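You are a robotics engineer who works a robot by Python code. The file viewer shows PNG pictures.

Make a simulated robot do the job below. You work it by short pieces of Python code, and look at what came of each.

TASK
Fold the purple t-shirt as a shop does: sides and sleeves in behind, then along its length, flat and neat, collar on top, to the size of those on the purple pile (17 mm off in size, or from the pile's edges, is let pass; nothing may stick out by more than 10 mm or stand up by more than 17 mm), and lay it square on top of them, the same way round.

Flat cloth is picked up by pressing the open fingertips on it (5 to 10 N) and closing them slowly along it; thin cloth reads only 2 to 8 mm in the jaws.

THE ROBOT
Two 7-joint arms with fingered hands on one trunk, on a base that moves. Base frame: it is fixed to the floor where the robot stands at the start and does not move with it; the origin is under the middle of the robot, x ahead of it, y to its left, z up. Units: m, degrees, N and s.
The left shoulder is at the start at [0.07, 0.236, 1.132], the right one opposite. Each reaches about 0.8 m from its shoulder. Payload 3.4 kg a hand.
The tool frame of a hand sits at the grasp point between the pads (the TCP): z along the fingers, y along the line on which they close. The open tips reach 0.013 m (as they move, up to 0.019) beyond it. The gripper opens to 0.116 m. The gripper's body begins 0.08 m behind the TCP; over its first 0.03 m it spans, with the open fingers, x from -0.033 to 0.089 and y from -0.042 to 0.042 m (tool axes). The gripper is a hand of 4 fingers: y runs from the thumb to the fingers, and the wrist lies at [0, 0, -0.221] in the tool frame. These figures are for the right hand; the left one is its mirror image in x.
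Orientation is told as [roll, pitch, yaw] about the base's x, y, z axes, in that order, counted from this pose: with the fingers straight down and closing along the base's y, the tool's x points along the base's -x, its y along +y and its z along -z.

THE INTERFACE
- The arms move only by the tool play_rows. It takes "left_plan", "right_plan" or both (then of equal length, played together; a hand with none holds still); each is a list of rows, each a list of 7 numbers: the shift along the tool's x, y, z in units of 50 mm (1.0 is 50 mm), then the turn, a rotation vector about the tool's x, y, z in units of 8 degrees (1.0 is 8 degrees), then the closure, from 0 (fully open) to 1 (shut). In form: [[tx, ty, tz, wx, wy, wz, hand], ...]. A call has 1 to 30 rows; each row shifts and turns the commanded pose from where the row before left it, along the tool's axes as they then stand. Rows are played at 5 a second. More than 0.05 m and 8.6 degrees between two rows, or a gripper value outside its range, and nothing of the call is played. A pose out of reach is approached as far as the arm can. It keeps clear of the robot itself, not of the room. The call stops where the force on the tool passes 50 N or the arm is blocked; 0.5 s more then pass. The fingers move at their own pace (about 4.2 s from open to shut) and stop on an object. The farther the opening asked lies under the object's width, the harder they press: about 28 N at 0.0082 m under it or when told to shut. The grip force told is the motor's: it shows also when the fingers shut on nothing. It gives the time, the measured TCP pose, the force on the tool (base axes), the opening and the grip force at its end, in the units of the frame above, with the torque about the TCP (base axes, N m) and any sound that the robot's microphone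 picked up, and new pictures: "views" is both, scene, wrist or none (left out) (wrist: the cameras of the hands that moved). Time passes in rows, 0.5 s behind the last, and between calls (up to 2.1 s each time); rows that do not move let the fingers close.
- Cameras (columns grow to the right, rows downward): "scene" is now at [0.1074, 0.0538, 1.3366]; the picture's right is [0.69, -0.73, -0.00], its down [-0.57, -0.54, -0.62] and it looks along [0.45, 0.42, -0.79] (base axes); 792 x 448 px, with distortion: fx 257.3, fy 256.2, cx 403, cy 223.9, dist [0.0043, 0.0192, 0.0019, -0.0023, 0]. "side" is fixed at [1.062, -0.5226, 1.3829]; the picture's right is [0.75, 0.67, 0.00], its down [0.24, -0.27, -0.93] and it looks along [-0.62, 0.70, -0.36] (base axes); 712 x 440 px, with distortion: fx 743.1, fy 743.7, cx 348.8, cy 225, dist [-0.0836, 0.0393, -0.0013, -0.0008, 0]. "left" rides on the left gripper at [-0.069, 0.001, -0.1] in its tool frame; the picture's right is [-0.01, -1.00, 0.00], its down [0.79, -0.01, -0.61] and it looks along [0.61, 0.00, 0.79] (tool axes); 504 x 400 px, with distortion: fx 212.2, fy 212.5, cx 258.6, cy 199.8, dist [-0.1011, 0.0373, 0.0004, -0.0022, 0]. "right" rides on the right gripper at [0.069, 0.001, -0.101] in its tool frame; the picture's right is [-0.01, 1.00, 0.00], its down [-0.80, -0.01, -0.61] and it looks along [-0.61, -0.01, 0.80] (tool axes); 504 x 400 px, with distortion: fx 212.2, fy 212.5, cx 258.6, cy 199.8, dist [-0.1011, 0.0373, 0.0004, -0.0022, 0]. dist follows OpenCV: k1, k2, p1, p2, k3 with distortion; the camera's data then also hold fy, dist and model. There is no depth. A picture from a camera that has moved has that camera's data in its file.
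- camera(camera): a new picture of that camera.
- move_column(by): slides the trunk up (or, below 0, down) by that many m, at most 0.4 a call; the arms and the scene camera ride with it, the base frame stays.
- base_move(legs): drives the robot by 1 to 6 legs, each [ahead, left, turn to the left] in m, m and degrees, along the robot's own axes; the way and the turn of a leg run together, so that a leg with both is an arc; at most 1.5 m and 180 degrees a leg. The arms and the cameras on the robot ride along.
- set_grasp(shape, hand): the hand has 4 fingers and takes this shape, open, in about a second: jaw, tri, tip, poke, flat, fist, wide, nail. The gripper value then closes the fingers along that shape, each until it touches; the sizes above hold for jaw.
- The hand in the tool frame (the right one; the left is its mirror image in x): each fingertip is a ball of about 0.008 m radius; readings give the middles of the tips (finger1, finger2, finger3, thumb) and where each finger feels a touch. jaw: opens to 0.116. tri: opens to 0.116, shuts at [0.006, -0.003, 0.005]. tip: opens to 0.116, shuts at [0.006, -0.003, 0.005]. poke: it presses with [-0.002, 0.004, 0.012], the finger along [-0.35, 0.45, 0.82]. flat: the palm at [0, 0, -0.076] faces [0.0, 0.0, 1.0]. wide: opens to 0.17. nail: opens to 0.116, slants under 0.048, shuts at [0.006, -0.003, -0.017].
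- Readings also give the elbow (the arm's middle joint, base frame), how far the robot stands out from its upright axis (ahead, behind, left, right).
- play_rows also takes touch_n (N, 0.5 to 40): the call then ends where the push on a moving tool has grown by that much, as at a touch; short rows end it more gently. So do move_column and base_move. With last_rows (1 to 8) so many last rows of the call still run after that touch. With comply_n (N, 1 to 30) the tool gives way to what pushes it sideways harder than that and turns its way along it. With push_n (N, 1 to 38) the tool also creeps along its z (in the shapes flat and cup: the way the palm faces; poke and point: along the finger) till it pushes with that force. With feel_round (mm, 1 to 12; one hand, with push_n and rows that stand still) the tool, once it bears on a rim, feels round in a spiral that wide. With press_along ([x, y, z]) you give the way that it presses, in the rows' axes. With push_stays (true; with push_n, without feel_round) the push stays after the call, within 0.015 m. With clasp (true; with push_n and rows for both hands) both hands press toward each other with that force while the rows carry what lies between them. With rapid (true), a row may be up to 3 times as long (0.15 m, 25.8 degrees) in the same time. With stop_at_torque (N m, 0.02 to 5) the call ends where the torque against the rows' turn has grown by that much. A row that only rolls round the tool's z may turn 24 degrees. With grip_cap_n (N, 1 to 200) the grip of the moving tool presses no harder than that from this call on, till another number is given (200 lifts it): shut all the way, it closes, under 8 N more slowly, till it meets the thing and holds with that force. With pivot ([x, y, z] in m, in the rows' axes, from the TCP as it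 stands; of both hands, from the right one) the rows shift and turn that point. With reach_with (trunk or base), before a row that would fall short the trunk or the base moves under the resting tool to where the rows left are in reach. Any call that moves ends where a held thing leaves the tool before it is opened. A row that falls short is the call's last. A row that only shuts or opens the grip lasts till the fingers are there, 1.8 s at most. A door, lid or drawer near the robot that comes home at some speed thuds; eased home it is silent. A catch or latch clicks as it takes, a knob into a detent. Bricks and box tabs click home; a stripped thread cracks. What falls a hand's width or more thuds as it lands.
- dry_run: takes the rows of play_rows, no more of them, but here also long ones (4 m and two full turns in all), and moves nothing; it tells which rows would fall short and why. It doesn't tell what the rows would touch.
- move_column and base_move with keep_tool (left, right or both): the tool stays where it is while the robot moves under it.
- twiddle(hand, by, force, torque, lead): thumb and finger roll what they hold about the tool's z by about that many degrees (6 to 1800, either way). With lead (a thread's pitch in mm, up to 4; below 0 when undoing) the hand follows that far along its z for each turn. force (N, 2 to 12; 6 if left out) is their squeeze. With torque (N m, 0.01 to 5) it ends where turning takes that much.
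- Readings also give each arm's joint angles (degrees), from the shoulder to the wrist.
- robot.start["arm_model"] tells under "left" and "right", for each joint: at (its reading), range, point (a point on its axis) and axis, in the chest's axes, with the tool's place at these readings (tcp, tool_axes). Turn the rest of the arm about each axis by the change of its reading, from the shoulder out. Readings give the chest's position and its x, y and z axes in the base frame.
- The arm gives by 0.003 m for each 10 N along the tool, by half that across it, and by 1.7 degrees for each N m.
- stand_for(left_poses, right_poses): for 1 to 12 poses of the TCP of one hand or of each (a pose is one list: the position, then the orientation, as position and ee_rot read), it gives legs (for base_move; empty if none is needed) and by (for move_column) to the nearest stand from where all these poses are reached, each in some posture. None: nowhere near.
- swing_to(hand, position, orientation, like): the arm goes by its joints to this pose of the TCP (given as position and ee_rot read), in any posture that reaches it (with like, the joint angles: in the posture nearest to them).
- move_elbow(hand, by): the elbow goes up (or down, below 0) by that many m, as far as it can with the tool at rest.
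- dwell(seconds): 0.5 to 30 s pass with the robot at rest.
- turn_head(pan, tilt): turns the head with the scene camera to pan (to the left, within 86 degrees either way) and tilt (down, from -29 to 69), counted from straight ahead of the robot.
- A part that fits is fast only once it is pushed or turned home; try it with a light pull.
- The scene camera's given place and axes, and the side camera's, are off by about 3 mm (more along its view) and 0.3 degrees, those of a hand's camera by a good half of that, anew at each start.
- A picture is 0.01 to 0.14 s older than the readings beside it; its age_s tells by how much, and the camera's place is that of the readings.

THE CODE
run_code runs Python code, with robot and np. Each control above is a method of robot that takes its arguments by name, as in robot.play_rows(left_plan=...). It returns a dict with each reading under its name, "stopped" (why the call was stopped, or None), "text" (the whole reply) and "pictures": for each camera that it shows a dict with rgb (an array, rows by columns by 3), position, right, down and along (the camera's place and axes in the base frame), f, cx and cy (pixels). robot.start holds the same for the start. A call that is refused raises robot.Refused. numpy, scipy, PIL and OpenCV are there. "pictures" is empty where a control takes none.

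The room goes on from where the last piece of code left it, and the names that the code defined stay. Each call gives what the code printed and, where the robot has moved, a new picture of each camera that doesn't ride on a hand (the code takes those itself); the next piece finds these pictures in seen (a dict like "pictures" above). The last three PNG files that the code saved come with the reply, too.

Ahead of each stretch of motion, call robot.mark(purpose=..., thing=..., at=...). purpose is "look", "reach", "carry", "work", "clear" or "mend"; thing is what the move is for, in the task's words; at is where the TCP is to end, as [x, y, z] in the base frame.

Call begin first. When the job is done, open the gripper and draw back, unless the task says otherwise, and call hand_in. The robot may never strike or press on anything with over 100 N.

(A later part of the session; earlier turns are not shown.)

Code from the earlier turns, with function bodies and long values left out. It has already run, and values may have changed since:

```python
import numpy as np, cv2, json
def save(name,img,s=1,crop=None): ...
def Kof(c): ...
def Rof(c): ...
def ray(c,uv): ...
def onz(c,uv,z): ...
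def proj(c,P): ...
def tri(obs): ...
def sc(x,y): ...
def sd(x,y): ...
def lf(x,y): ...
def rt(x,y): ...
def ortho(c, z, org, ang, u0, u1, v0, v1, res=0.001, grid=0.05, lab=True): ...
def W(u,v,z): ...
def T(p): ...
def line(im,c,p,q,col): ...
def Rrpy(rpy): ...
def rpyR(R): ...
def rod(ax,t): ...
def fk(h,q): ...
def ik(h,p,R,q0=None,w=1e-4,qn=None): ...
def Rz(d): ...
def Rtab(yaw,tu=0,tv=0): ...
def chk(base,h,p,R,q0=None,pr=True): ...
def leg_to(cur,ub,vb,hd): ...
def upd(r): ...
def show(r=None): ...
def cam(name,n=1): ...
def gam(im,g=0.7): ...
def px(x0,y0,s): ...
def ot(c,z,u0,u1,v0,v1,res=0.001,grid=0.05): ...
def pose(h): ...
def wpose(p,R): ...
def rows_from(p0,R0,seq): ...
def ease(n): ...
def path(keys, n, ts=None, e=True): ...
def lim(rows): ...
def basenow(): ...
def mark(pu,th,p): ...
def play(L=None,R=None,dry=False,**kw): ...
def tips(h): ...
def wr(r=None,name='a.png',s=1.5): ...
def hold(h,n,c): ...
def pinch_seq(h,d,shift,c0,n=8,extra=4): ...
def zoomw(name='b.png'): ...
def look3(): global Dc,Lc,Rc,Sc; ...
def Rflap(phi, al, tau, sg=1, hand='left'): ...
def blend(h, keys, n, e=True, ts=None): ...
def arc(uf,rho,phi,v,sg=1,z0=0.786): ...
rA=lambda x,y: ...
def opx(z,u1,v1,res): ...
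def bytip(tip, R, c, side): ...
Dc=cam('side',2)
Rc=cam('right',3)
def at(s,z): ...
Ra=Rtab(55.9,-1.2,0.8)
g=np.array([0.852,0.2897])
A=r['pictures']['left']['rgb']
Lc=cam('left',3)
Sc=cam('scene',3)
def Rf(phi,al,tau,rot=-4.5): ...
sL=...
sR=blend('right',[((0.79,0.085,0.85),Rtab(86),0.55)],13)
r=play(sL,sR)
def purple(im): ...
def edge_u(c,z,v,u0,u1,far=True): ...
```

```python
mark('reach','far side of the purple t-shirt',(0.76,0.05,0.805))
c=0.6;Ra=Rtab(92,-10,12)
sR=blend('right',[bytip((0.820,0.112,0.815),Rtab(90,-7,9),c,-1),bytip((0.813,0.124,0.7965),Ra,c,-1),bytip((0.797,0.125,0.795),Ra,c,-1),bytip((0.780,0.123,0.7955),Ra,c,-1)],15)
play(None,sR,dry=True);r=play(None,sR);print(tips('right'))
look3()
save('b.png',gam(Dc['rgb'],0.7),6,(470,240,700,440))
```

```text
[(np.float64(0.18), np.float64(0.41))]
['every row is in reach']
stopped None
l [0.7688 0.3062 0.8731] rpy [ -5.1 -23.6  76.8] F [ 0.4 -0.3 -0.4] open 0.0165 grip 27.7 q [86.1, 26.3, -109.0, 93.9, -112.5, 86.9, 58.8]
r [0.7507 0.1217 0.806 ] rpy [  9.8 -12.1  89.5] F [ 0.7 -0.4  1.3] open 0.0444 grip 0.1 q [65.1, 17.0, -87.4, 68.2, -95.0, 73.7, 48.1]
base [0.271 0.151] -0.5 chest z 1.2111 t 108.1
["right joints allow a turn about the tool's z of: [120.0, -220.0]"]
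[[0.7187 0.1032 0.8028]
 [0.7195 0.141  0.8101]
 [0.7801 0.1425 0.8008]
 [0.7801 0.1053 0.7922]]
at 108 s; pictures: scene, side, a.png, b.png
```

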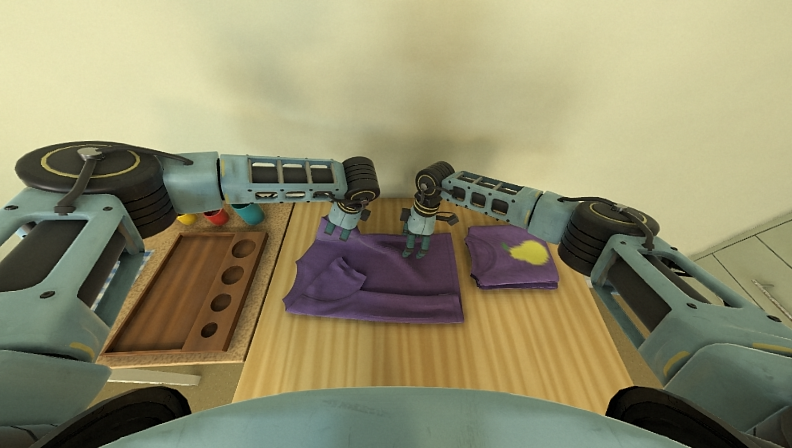

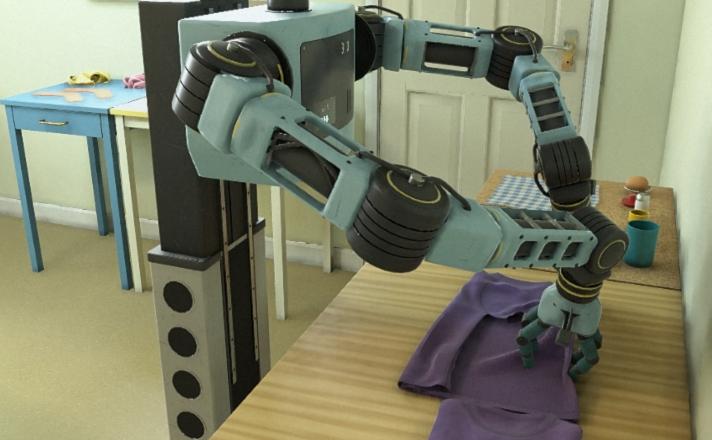

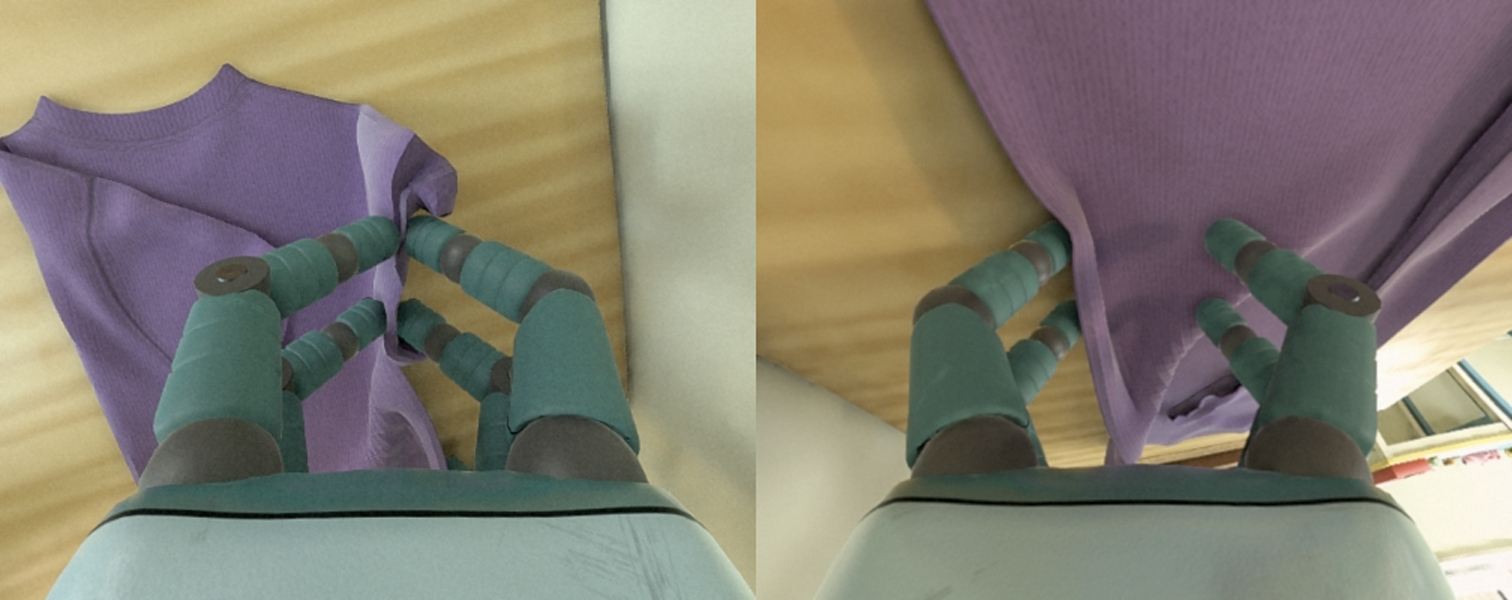

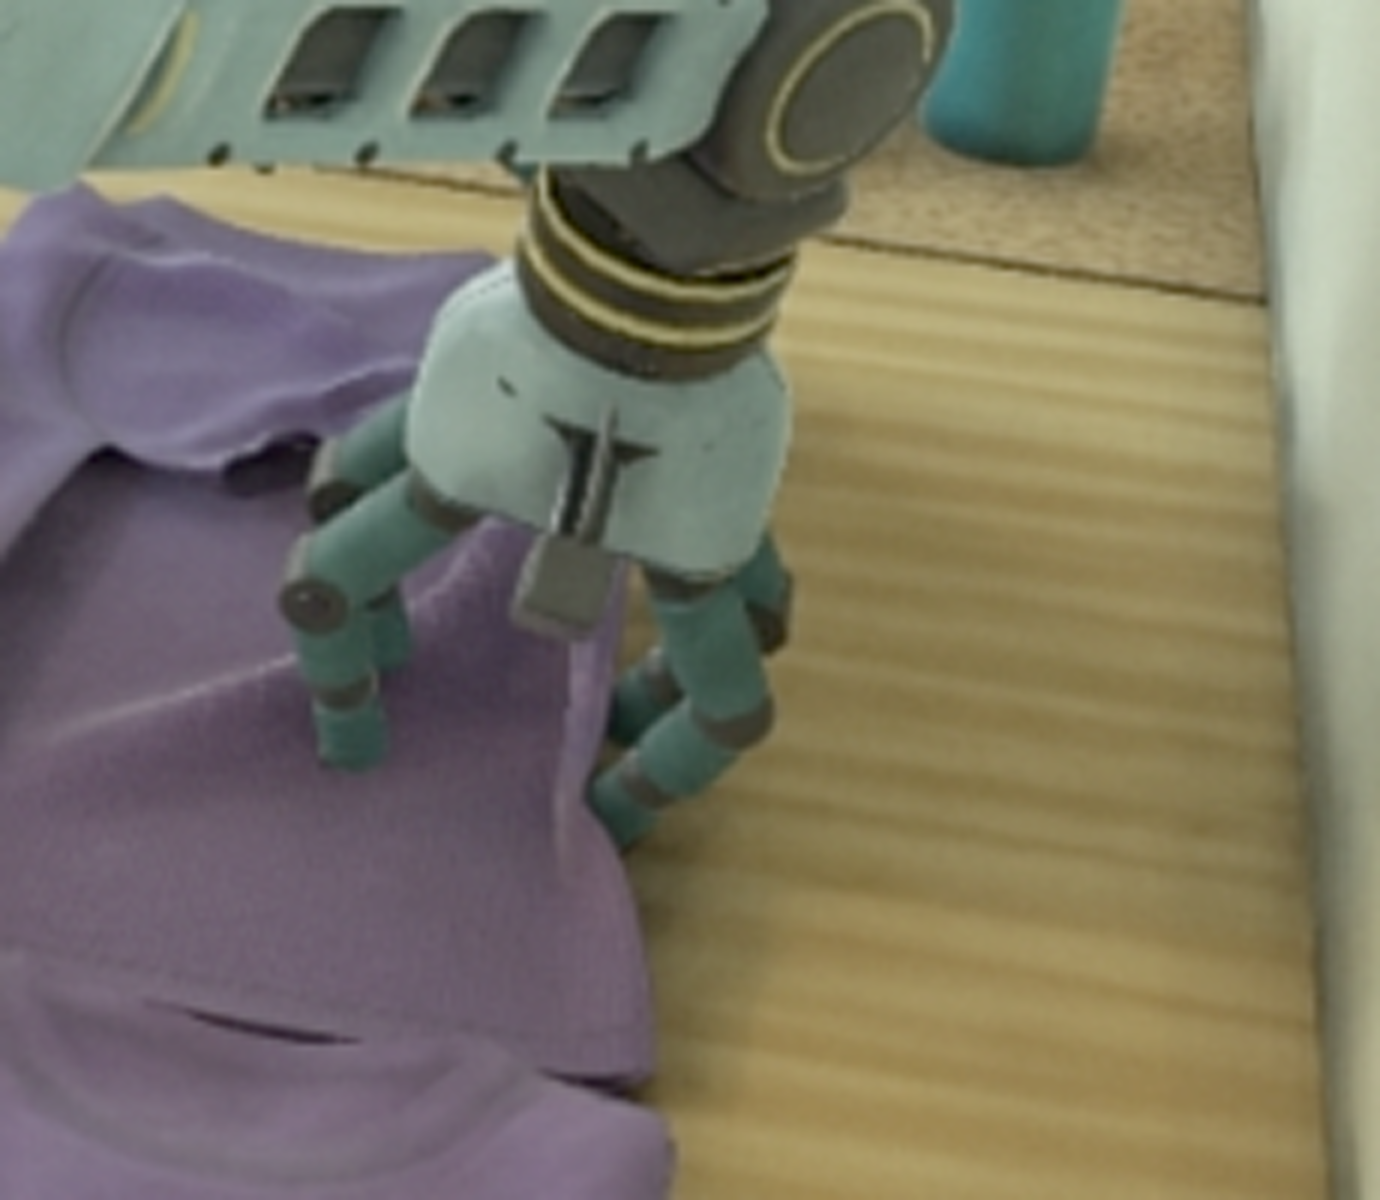

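```python
sR=blend('right',[bytip((0.774,0.105,0.795),Rtab(91,-10,10),c,-1),bytip((0.771,0.08,0.794),Rtab(90,-9,6),c,-1),bytip((0.769,0.056,0.794),Rtab(89,-8,3),c,-1)],13)
play(None,sR,dry=True);r=play(None,sR);print(tips('right'))
look3()
save('b.png',gam(Dc['rgb'],0.7),6,(470,240,700,440))
save('c.png',gam(ot(Sc,0.787,0.50,0.92,-0.06,0.48,0.0004,0.02),0.75))
```

```text
[(np.float64(0.15), np.float64(0.15))]
['every row is in reach']
stopped None
l [0.7688 0.306  0.8731] rpy [ -5.1 -23.6  76.8] F [ 0.5 -0.1 -0.1] open 0.0165 grip 27.9 q [86.1, 26.3, -109.0, 93.9, -112.5, 86.9, 58.8]
r [0.738  0.0563 0.8029] rpy [ 8.2 -3.3 88.9] F [-1.   0.4  1.8] open 0.0444 grip 0.1 q [66.9, 25.5, -91.1, 78.5, -99.9, 77.2, 54.0]
base [0.271 0.151] -0.5 chest z 1.2111 t 111.1
["right joints allow a turn about the tool's z of: [120.0, -220.0]"]
[[0.7057 0.0379 0.8018]
 [0.707  0.0764 0.8032]
 [0.7678 0.0756 0.7953]
 [0.7674 0.0376 0.7926]]
at 111 s; pictures: scene, side, a.png, b.png, c.png
```

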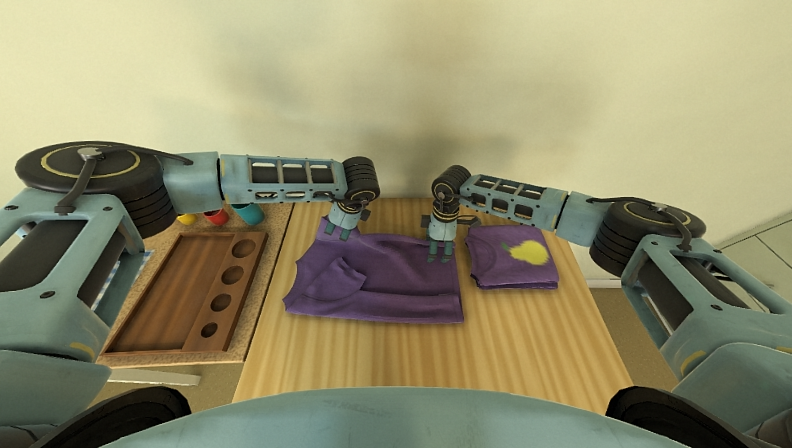

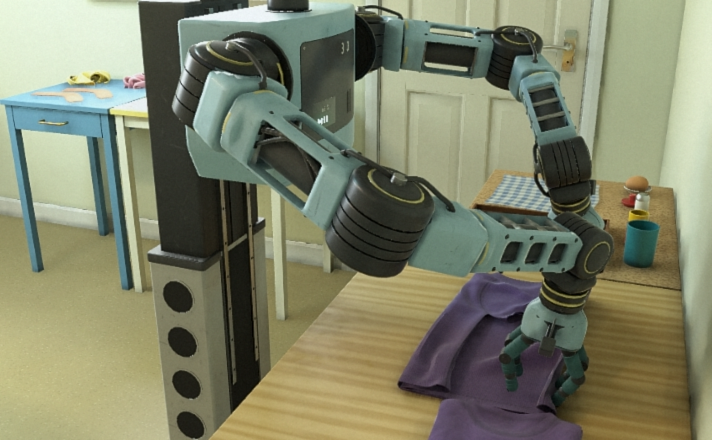

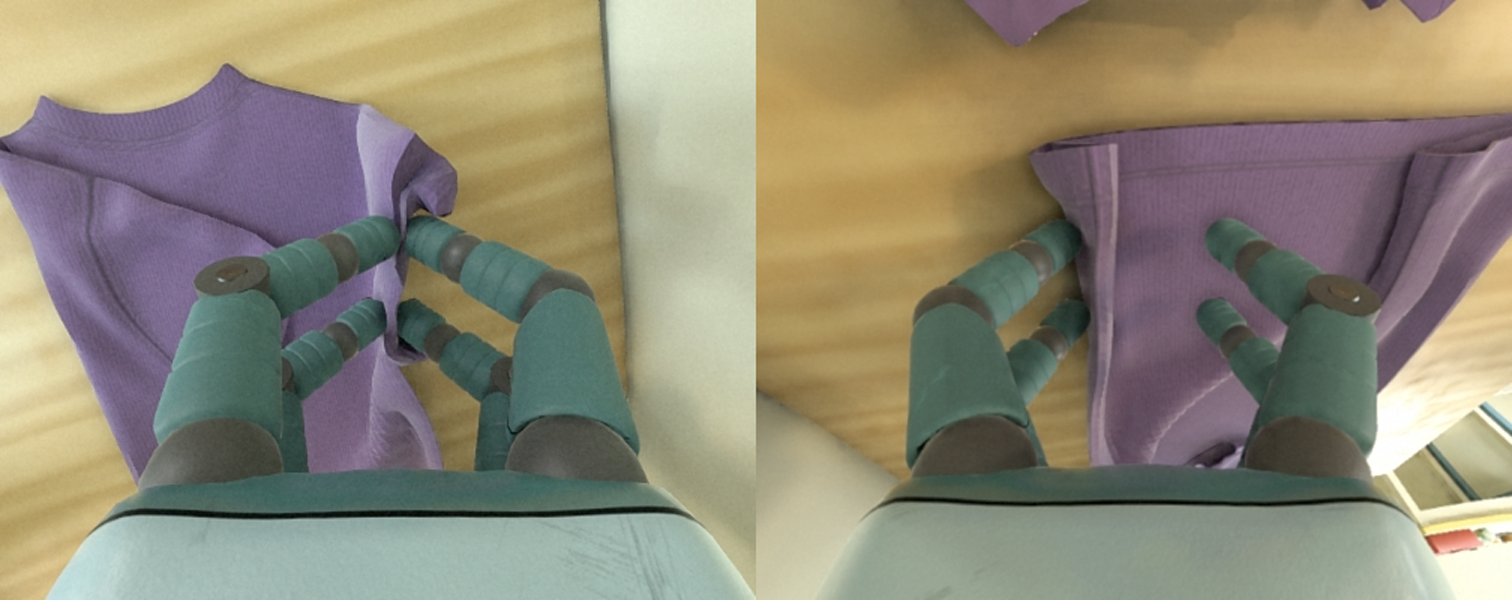

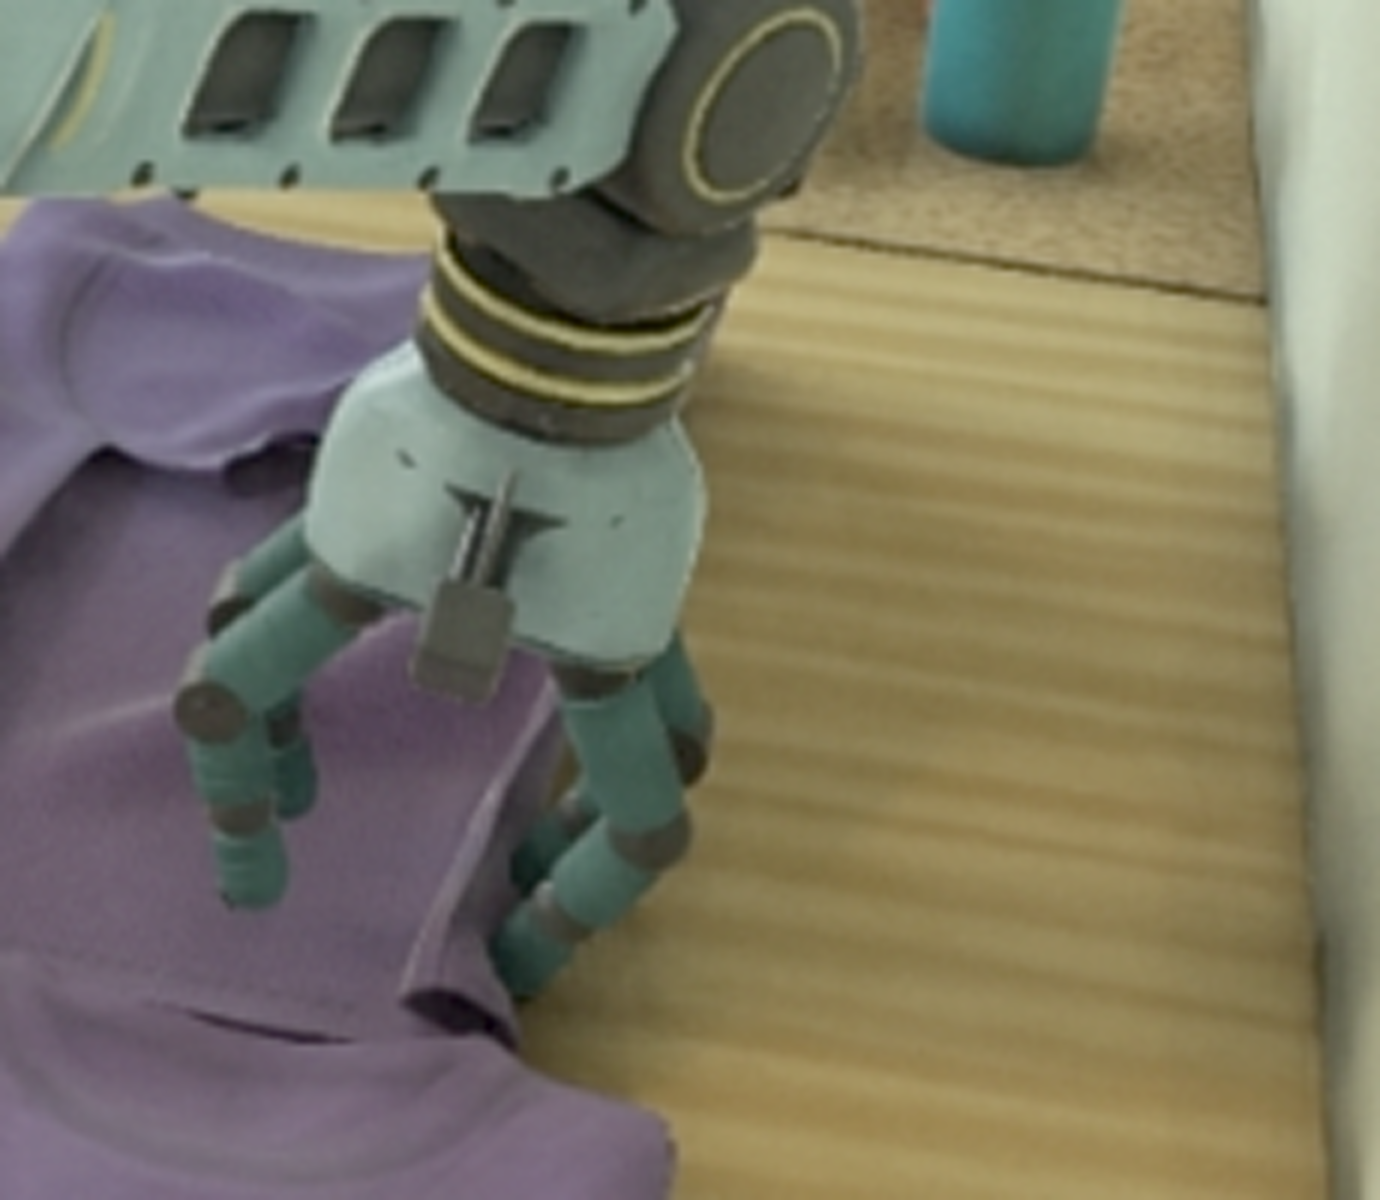

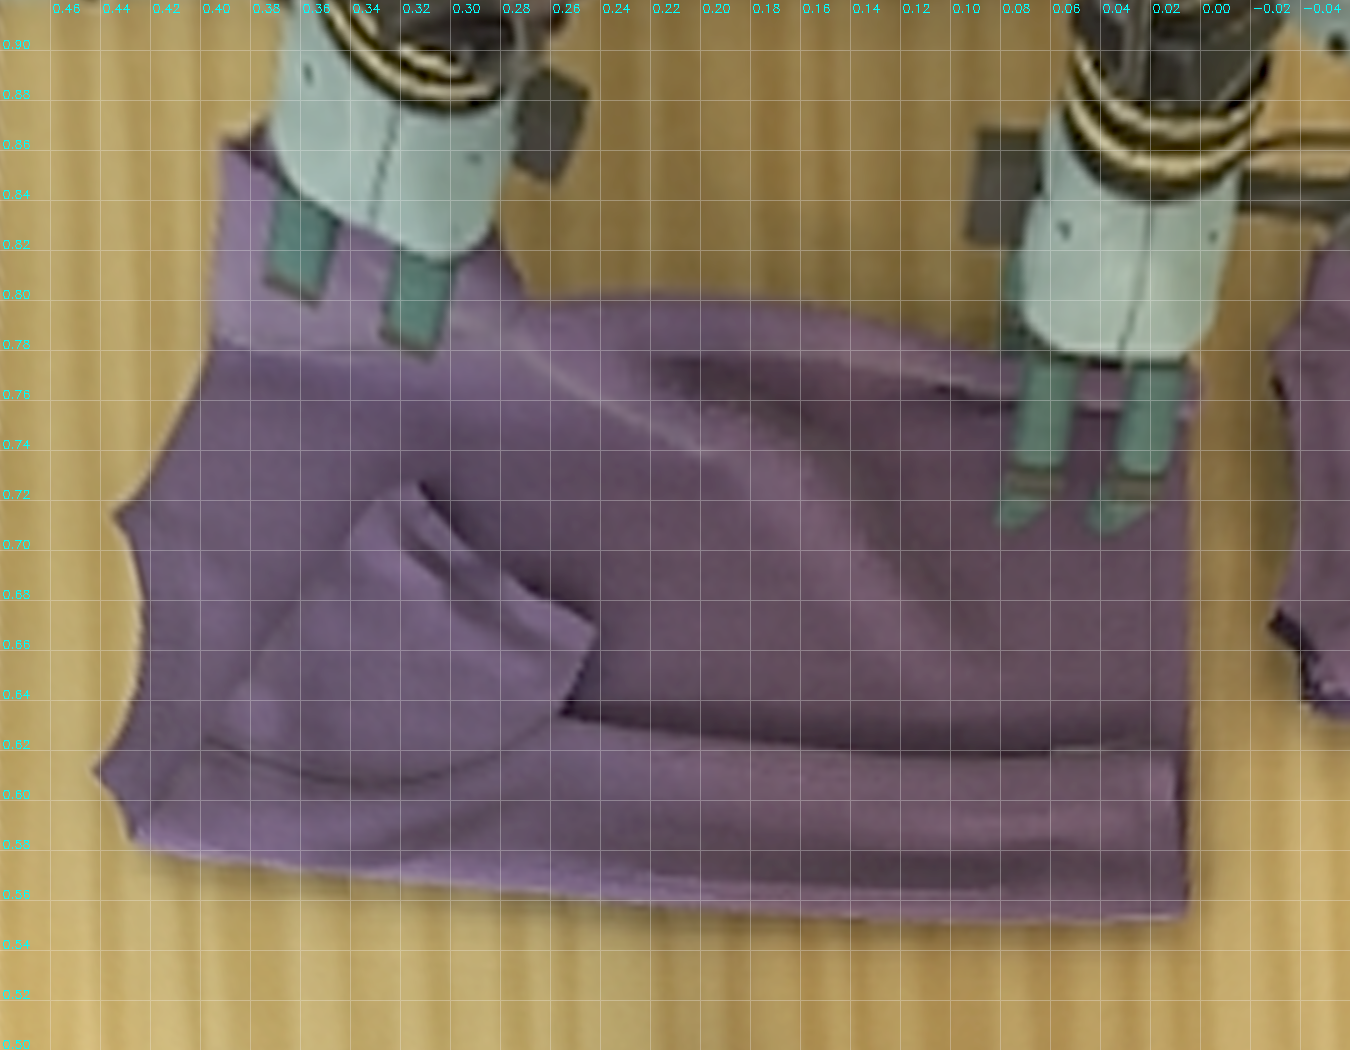

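```python
p,e=tri([(Dc,px(470,240,6)(402,997)),(Rc,rA(1117,145))]);print(T(p).round(4),e)
c0=0.6;n=9
sR=[]
for i in range(n):
    t=(i+1)/n;cc=c0+(1-c0)*t;tt=min(1,t*1.25)
    R=Rtab(89,-8+8*t,3-3*t)
    sR.append((np.array([0.738+(0.757-0.738)*tt,0.054,0.8029+(0.7995-0.8029)*t]),R,cc))
sR+=[sR[-1]]*3
r=play(None,sR);print(tips('right'))
Rc=cam('right',3);Dc=cam('side',3)
save('a.png',gam(Rc['rgb'],0.65),4,(130,50,390,300))
save('b.png',gam(Dc['rgb'],0.7),8,(480,320,620,440))
```

```text
[0.7449 0.0076 0.7968] [0.2, 0.2]
stopped None
l [0.7686 0.3059 0.8733] rpy [ -5.1 -23.6  76.8] F [-0.7 -0.7  0. ] open 0.0165 grip 27.7 q [86.1, 26.3, -109.0, 93.9, -112.5, 86.9, 58.8]
r [0.7577 0.0529 0.7994] rpy [-0.3  0.2 88.7] F [-0.6 -1.1  0.8] open 0.0113 grip 27.8 q [68.2, 25.2, -93.9, 81.1, -108.6, 74.3, 60.1]
base [0.271 0.151] -0.5 chest z 1.2112 t 114.1
["right joints allow a turn about the tool's z of: [140.0, -230.0]"]
[[0.7505 0.0338 0.7972]
 [0.753  0.0721 0.7984]
 [0.7665 0.0725 0.7979]
 [0.7658 0.0347 0.7978]]
at 114 s; pictures: scene, side, a.png, b.png
```

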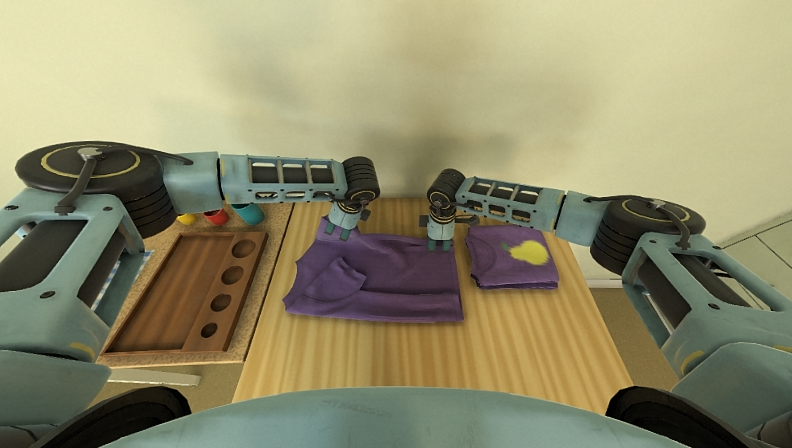

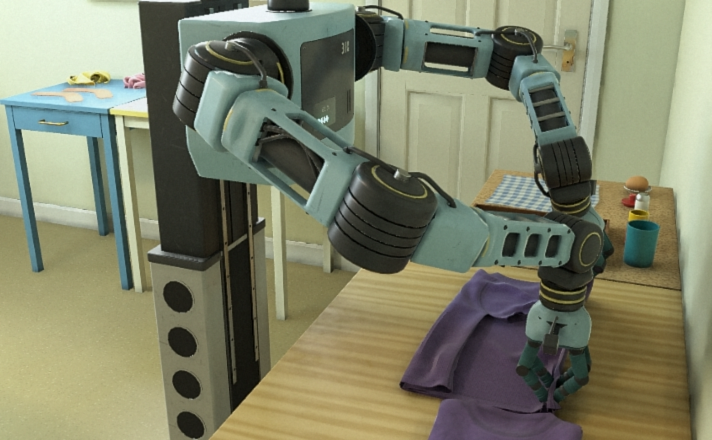

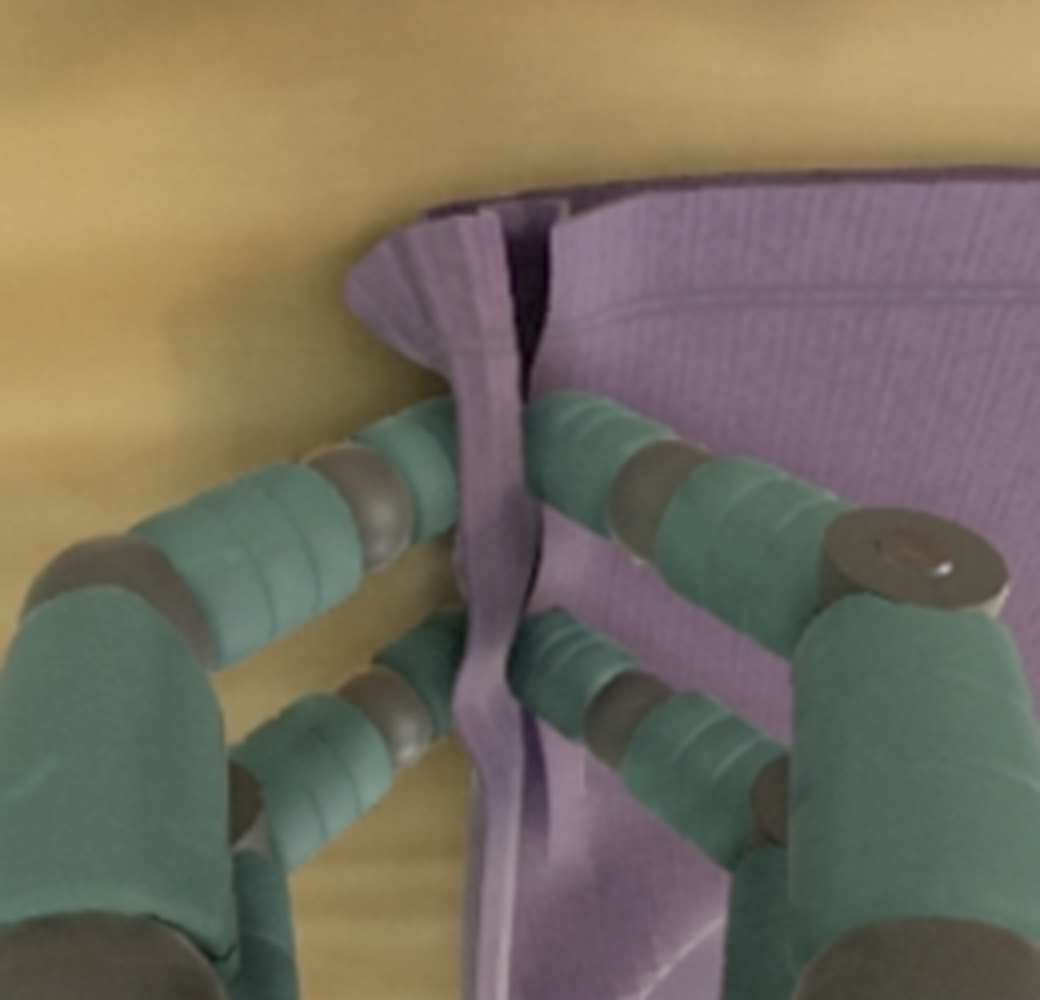

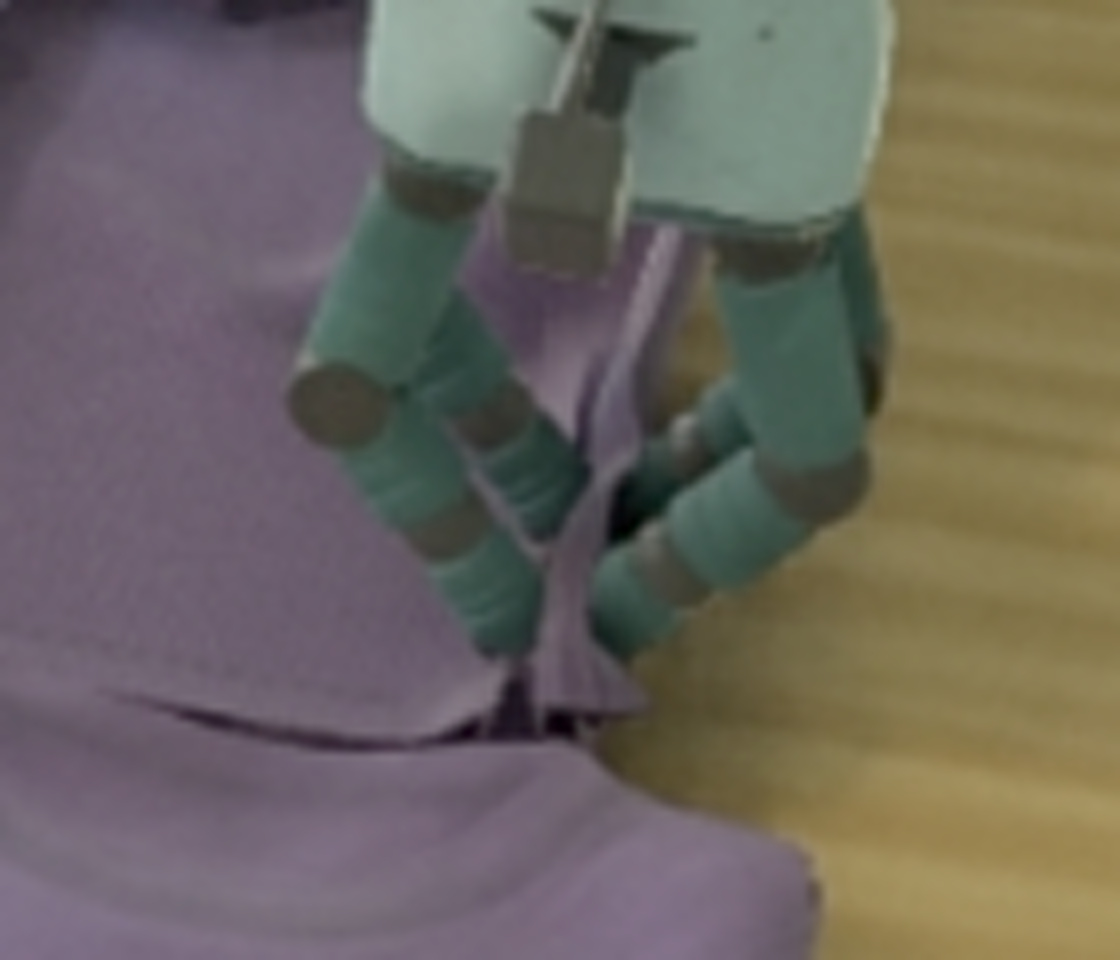

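```python
mark('work','far sleeve and side of the purple t-shirt',(0.659,0.313,0.812))
sL=blend('left',[((0.757,0.305,0.874),Rf(98,24,7),1),((0.742,0.306,0.872),Rf(88,24,9),1)],10)
sR=blend('right',[((0.752,0.045,0.818),Rtab(87,4),1),((0.732,0.039,0.830),Rtab(86,12),1)],10)
play(sL,sR,dry=True);r=play(sL,sR)
look3()
save('b.png',gam(Dc['rgb'],0.7),4,(370,230,700,440))
save('c.png',gam(ot(Sc,0.787,0.50,0.86,-0.06,0.48,0.0004,0.02),0.75))
```

```text
[(np.float64(0.07), np.float64(0.15)), (np.float64(0.11), np.float64(0.25))]
['every row is in reach', 'right fingertips at the last pose, as now bent (base frame): [[0.67, 0.274, 0.826], [0.661, 0.311, 0.828], [0.674, 0.315, 0.83], [0.684, 0.279, 0.829]]']
stopped None
l [0.7419 0.3059 0.8722] rpy [ -9.7 -24.1  86.5] F [ 0.5 -1.  -1.2] open 0.0162 grip 28.0 q [85.4, 27.7, -109.2, 100.5, -115.1, 89.9, 72.8]
r [0.7321 0.0392 0.8298] rpy [-11.6  -0.7  86.3] F [-0.4  0.5  0.5] open 0.0113 grip 28.3 q [69.6, 36.4, -95.8, 103.9, -122.3, 73.4, 77.1]
base [0.271 0.151] -0.5 chest z 1.2112 t 116.9
["left joints allow a turn about the tool's z of: [250.0, -120.0]", "right joints allow a turn about the tool's z of: [130.0, -260.0]"]
at 118 s; pictures: scene, side, a.png, b.png, c.png
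```

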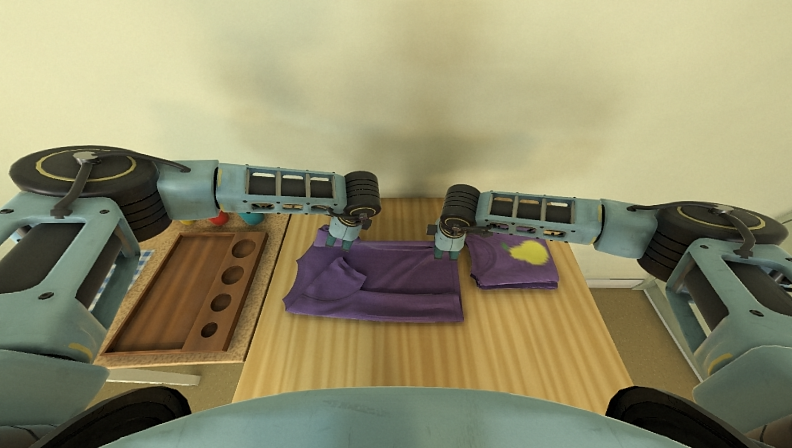

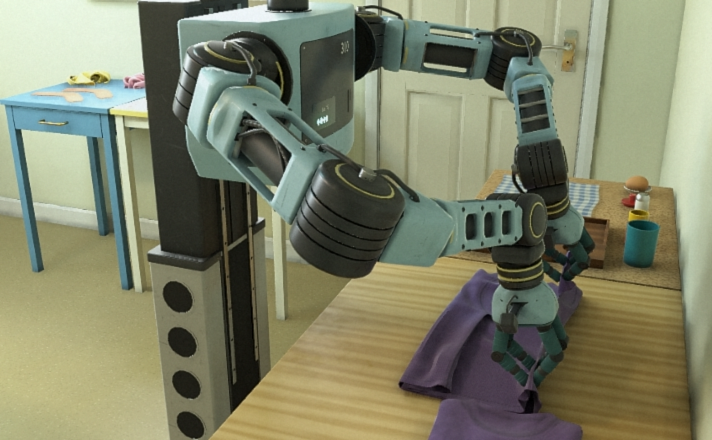

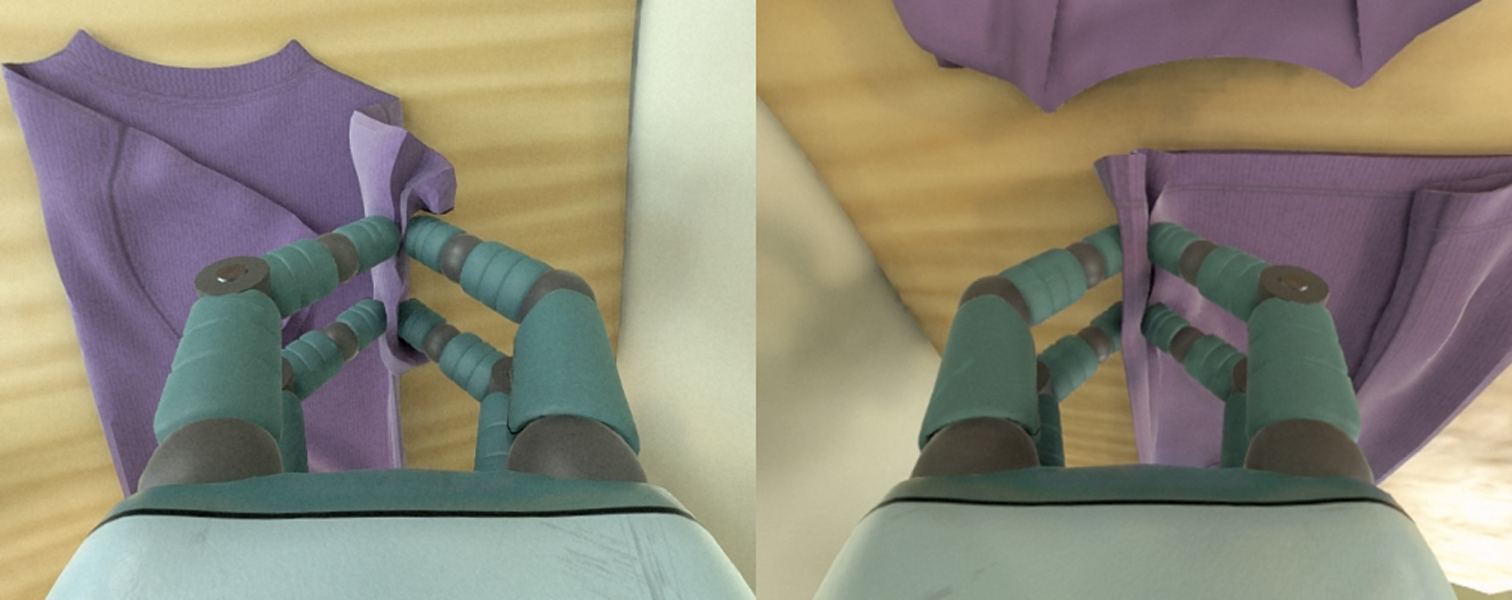

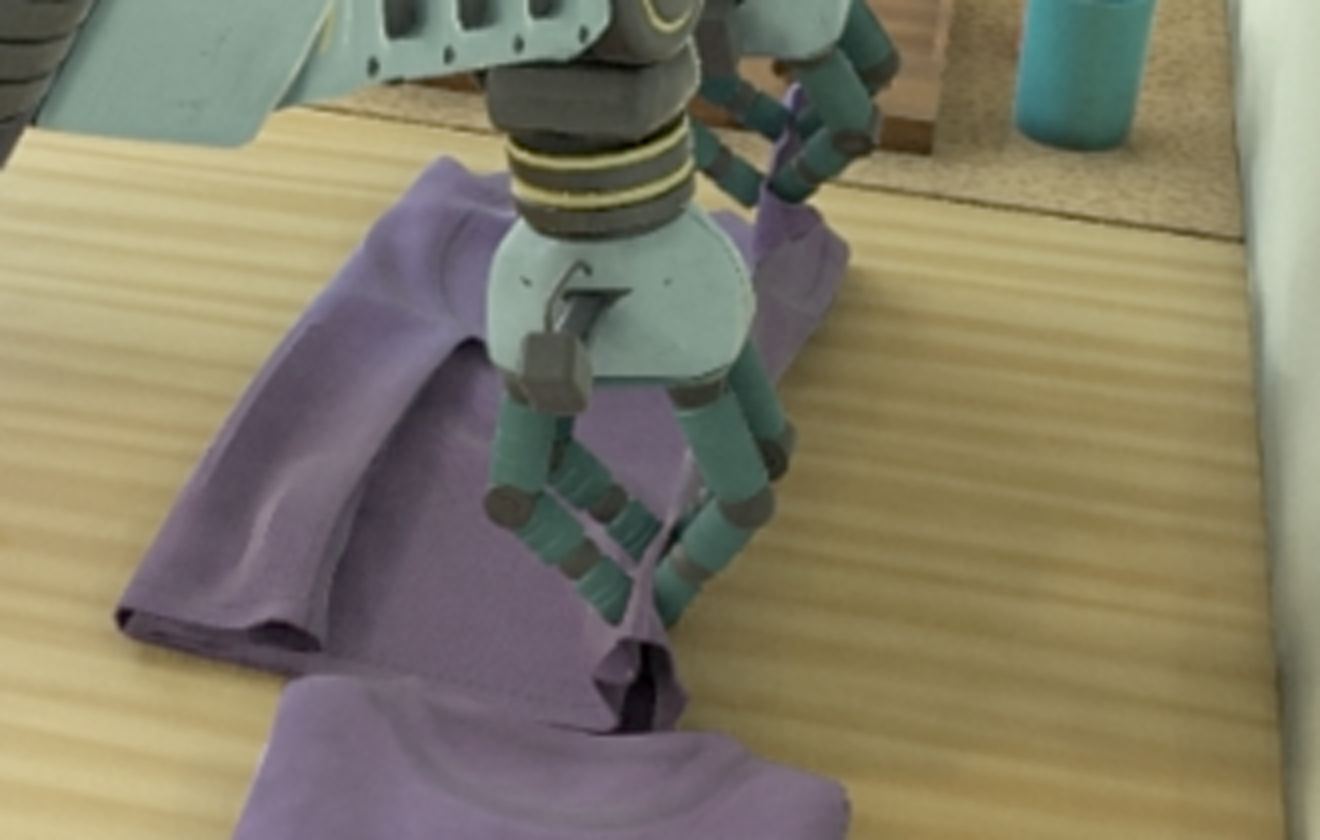

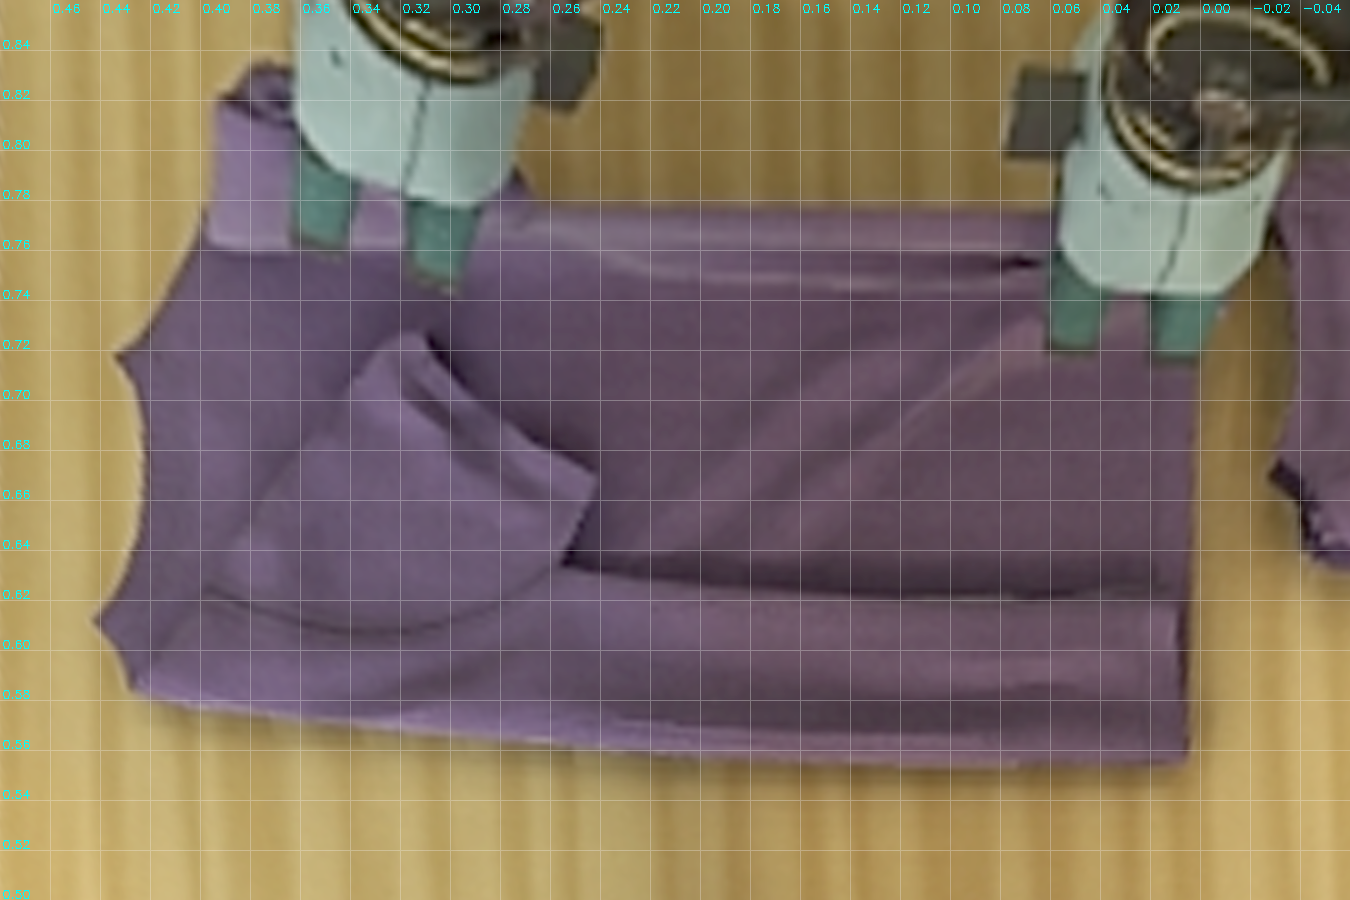

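```python
sL=blend('left',[((0.713,0.309,0.854),Rf(62,27,14),1),((0.688,0.311,0.835),Rf(35,30,20),1)],11)
sR=blend('right',[((0.717,0.043,0.820),Rtab(87,22),1),((0.703,0.046,0.810),Rtab(88,31),1)],11)
play(sL,sR,dry=True);r=play(sL,sR)
look3()
save('b.png',gam(Dc['rgb'],0.7),4,(370,230,700,440))
save('c.png',gam(ot(Sc,0.787,0.50,0.86,-0.06,0.48,0.0004,0.02),0.75))
```

```text
[(np.float64(0.15), np.float64(0.37)), (np.float64(0.08), np.float64(0.29))]
['every row is in reach', 'right fingertips at the last pose, as now bent (base frame): [[0.643, 0.271, 0.804], [0.632, 0.307, 0.807], [0.643, 0.311, 0.813], [0.655, 0.276, 0.812]]']
stopped None
l [0.6882 0.3108 0.834 ] rpy [-20.1 -16.5 110.9] F [-0.2 -0.2  0.2] open 0.0148 grip 27.7 q [79.4, 31.6, -111.9, 110.8, -124.4, 89.5, 106.0]
r [0.703  0.0461 0.8098] rpy [-31.2  -1.3  88. ] F [-0.4 -0.4 -0.8] open 0.011 grip 28.2 q [63.6, 38.7, -105.0, 117.3, -156.9, 73.8, 98.0]
base [0.271 0.151] -0.5 chest z 1.2114 t 123.7
["left joints allow a turn about the tool's z of: [290.0, -90.0]", "right joints allow a turn about the tool's z of: [90.0, -300.0]"]
at 125 s; pictures: scene, side, a.png, b.png, c.png
```

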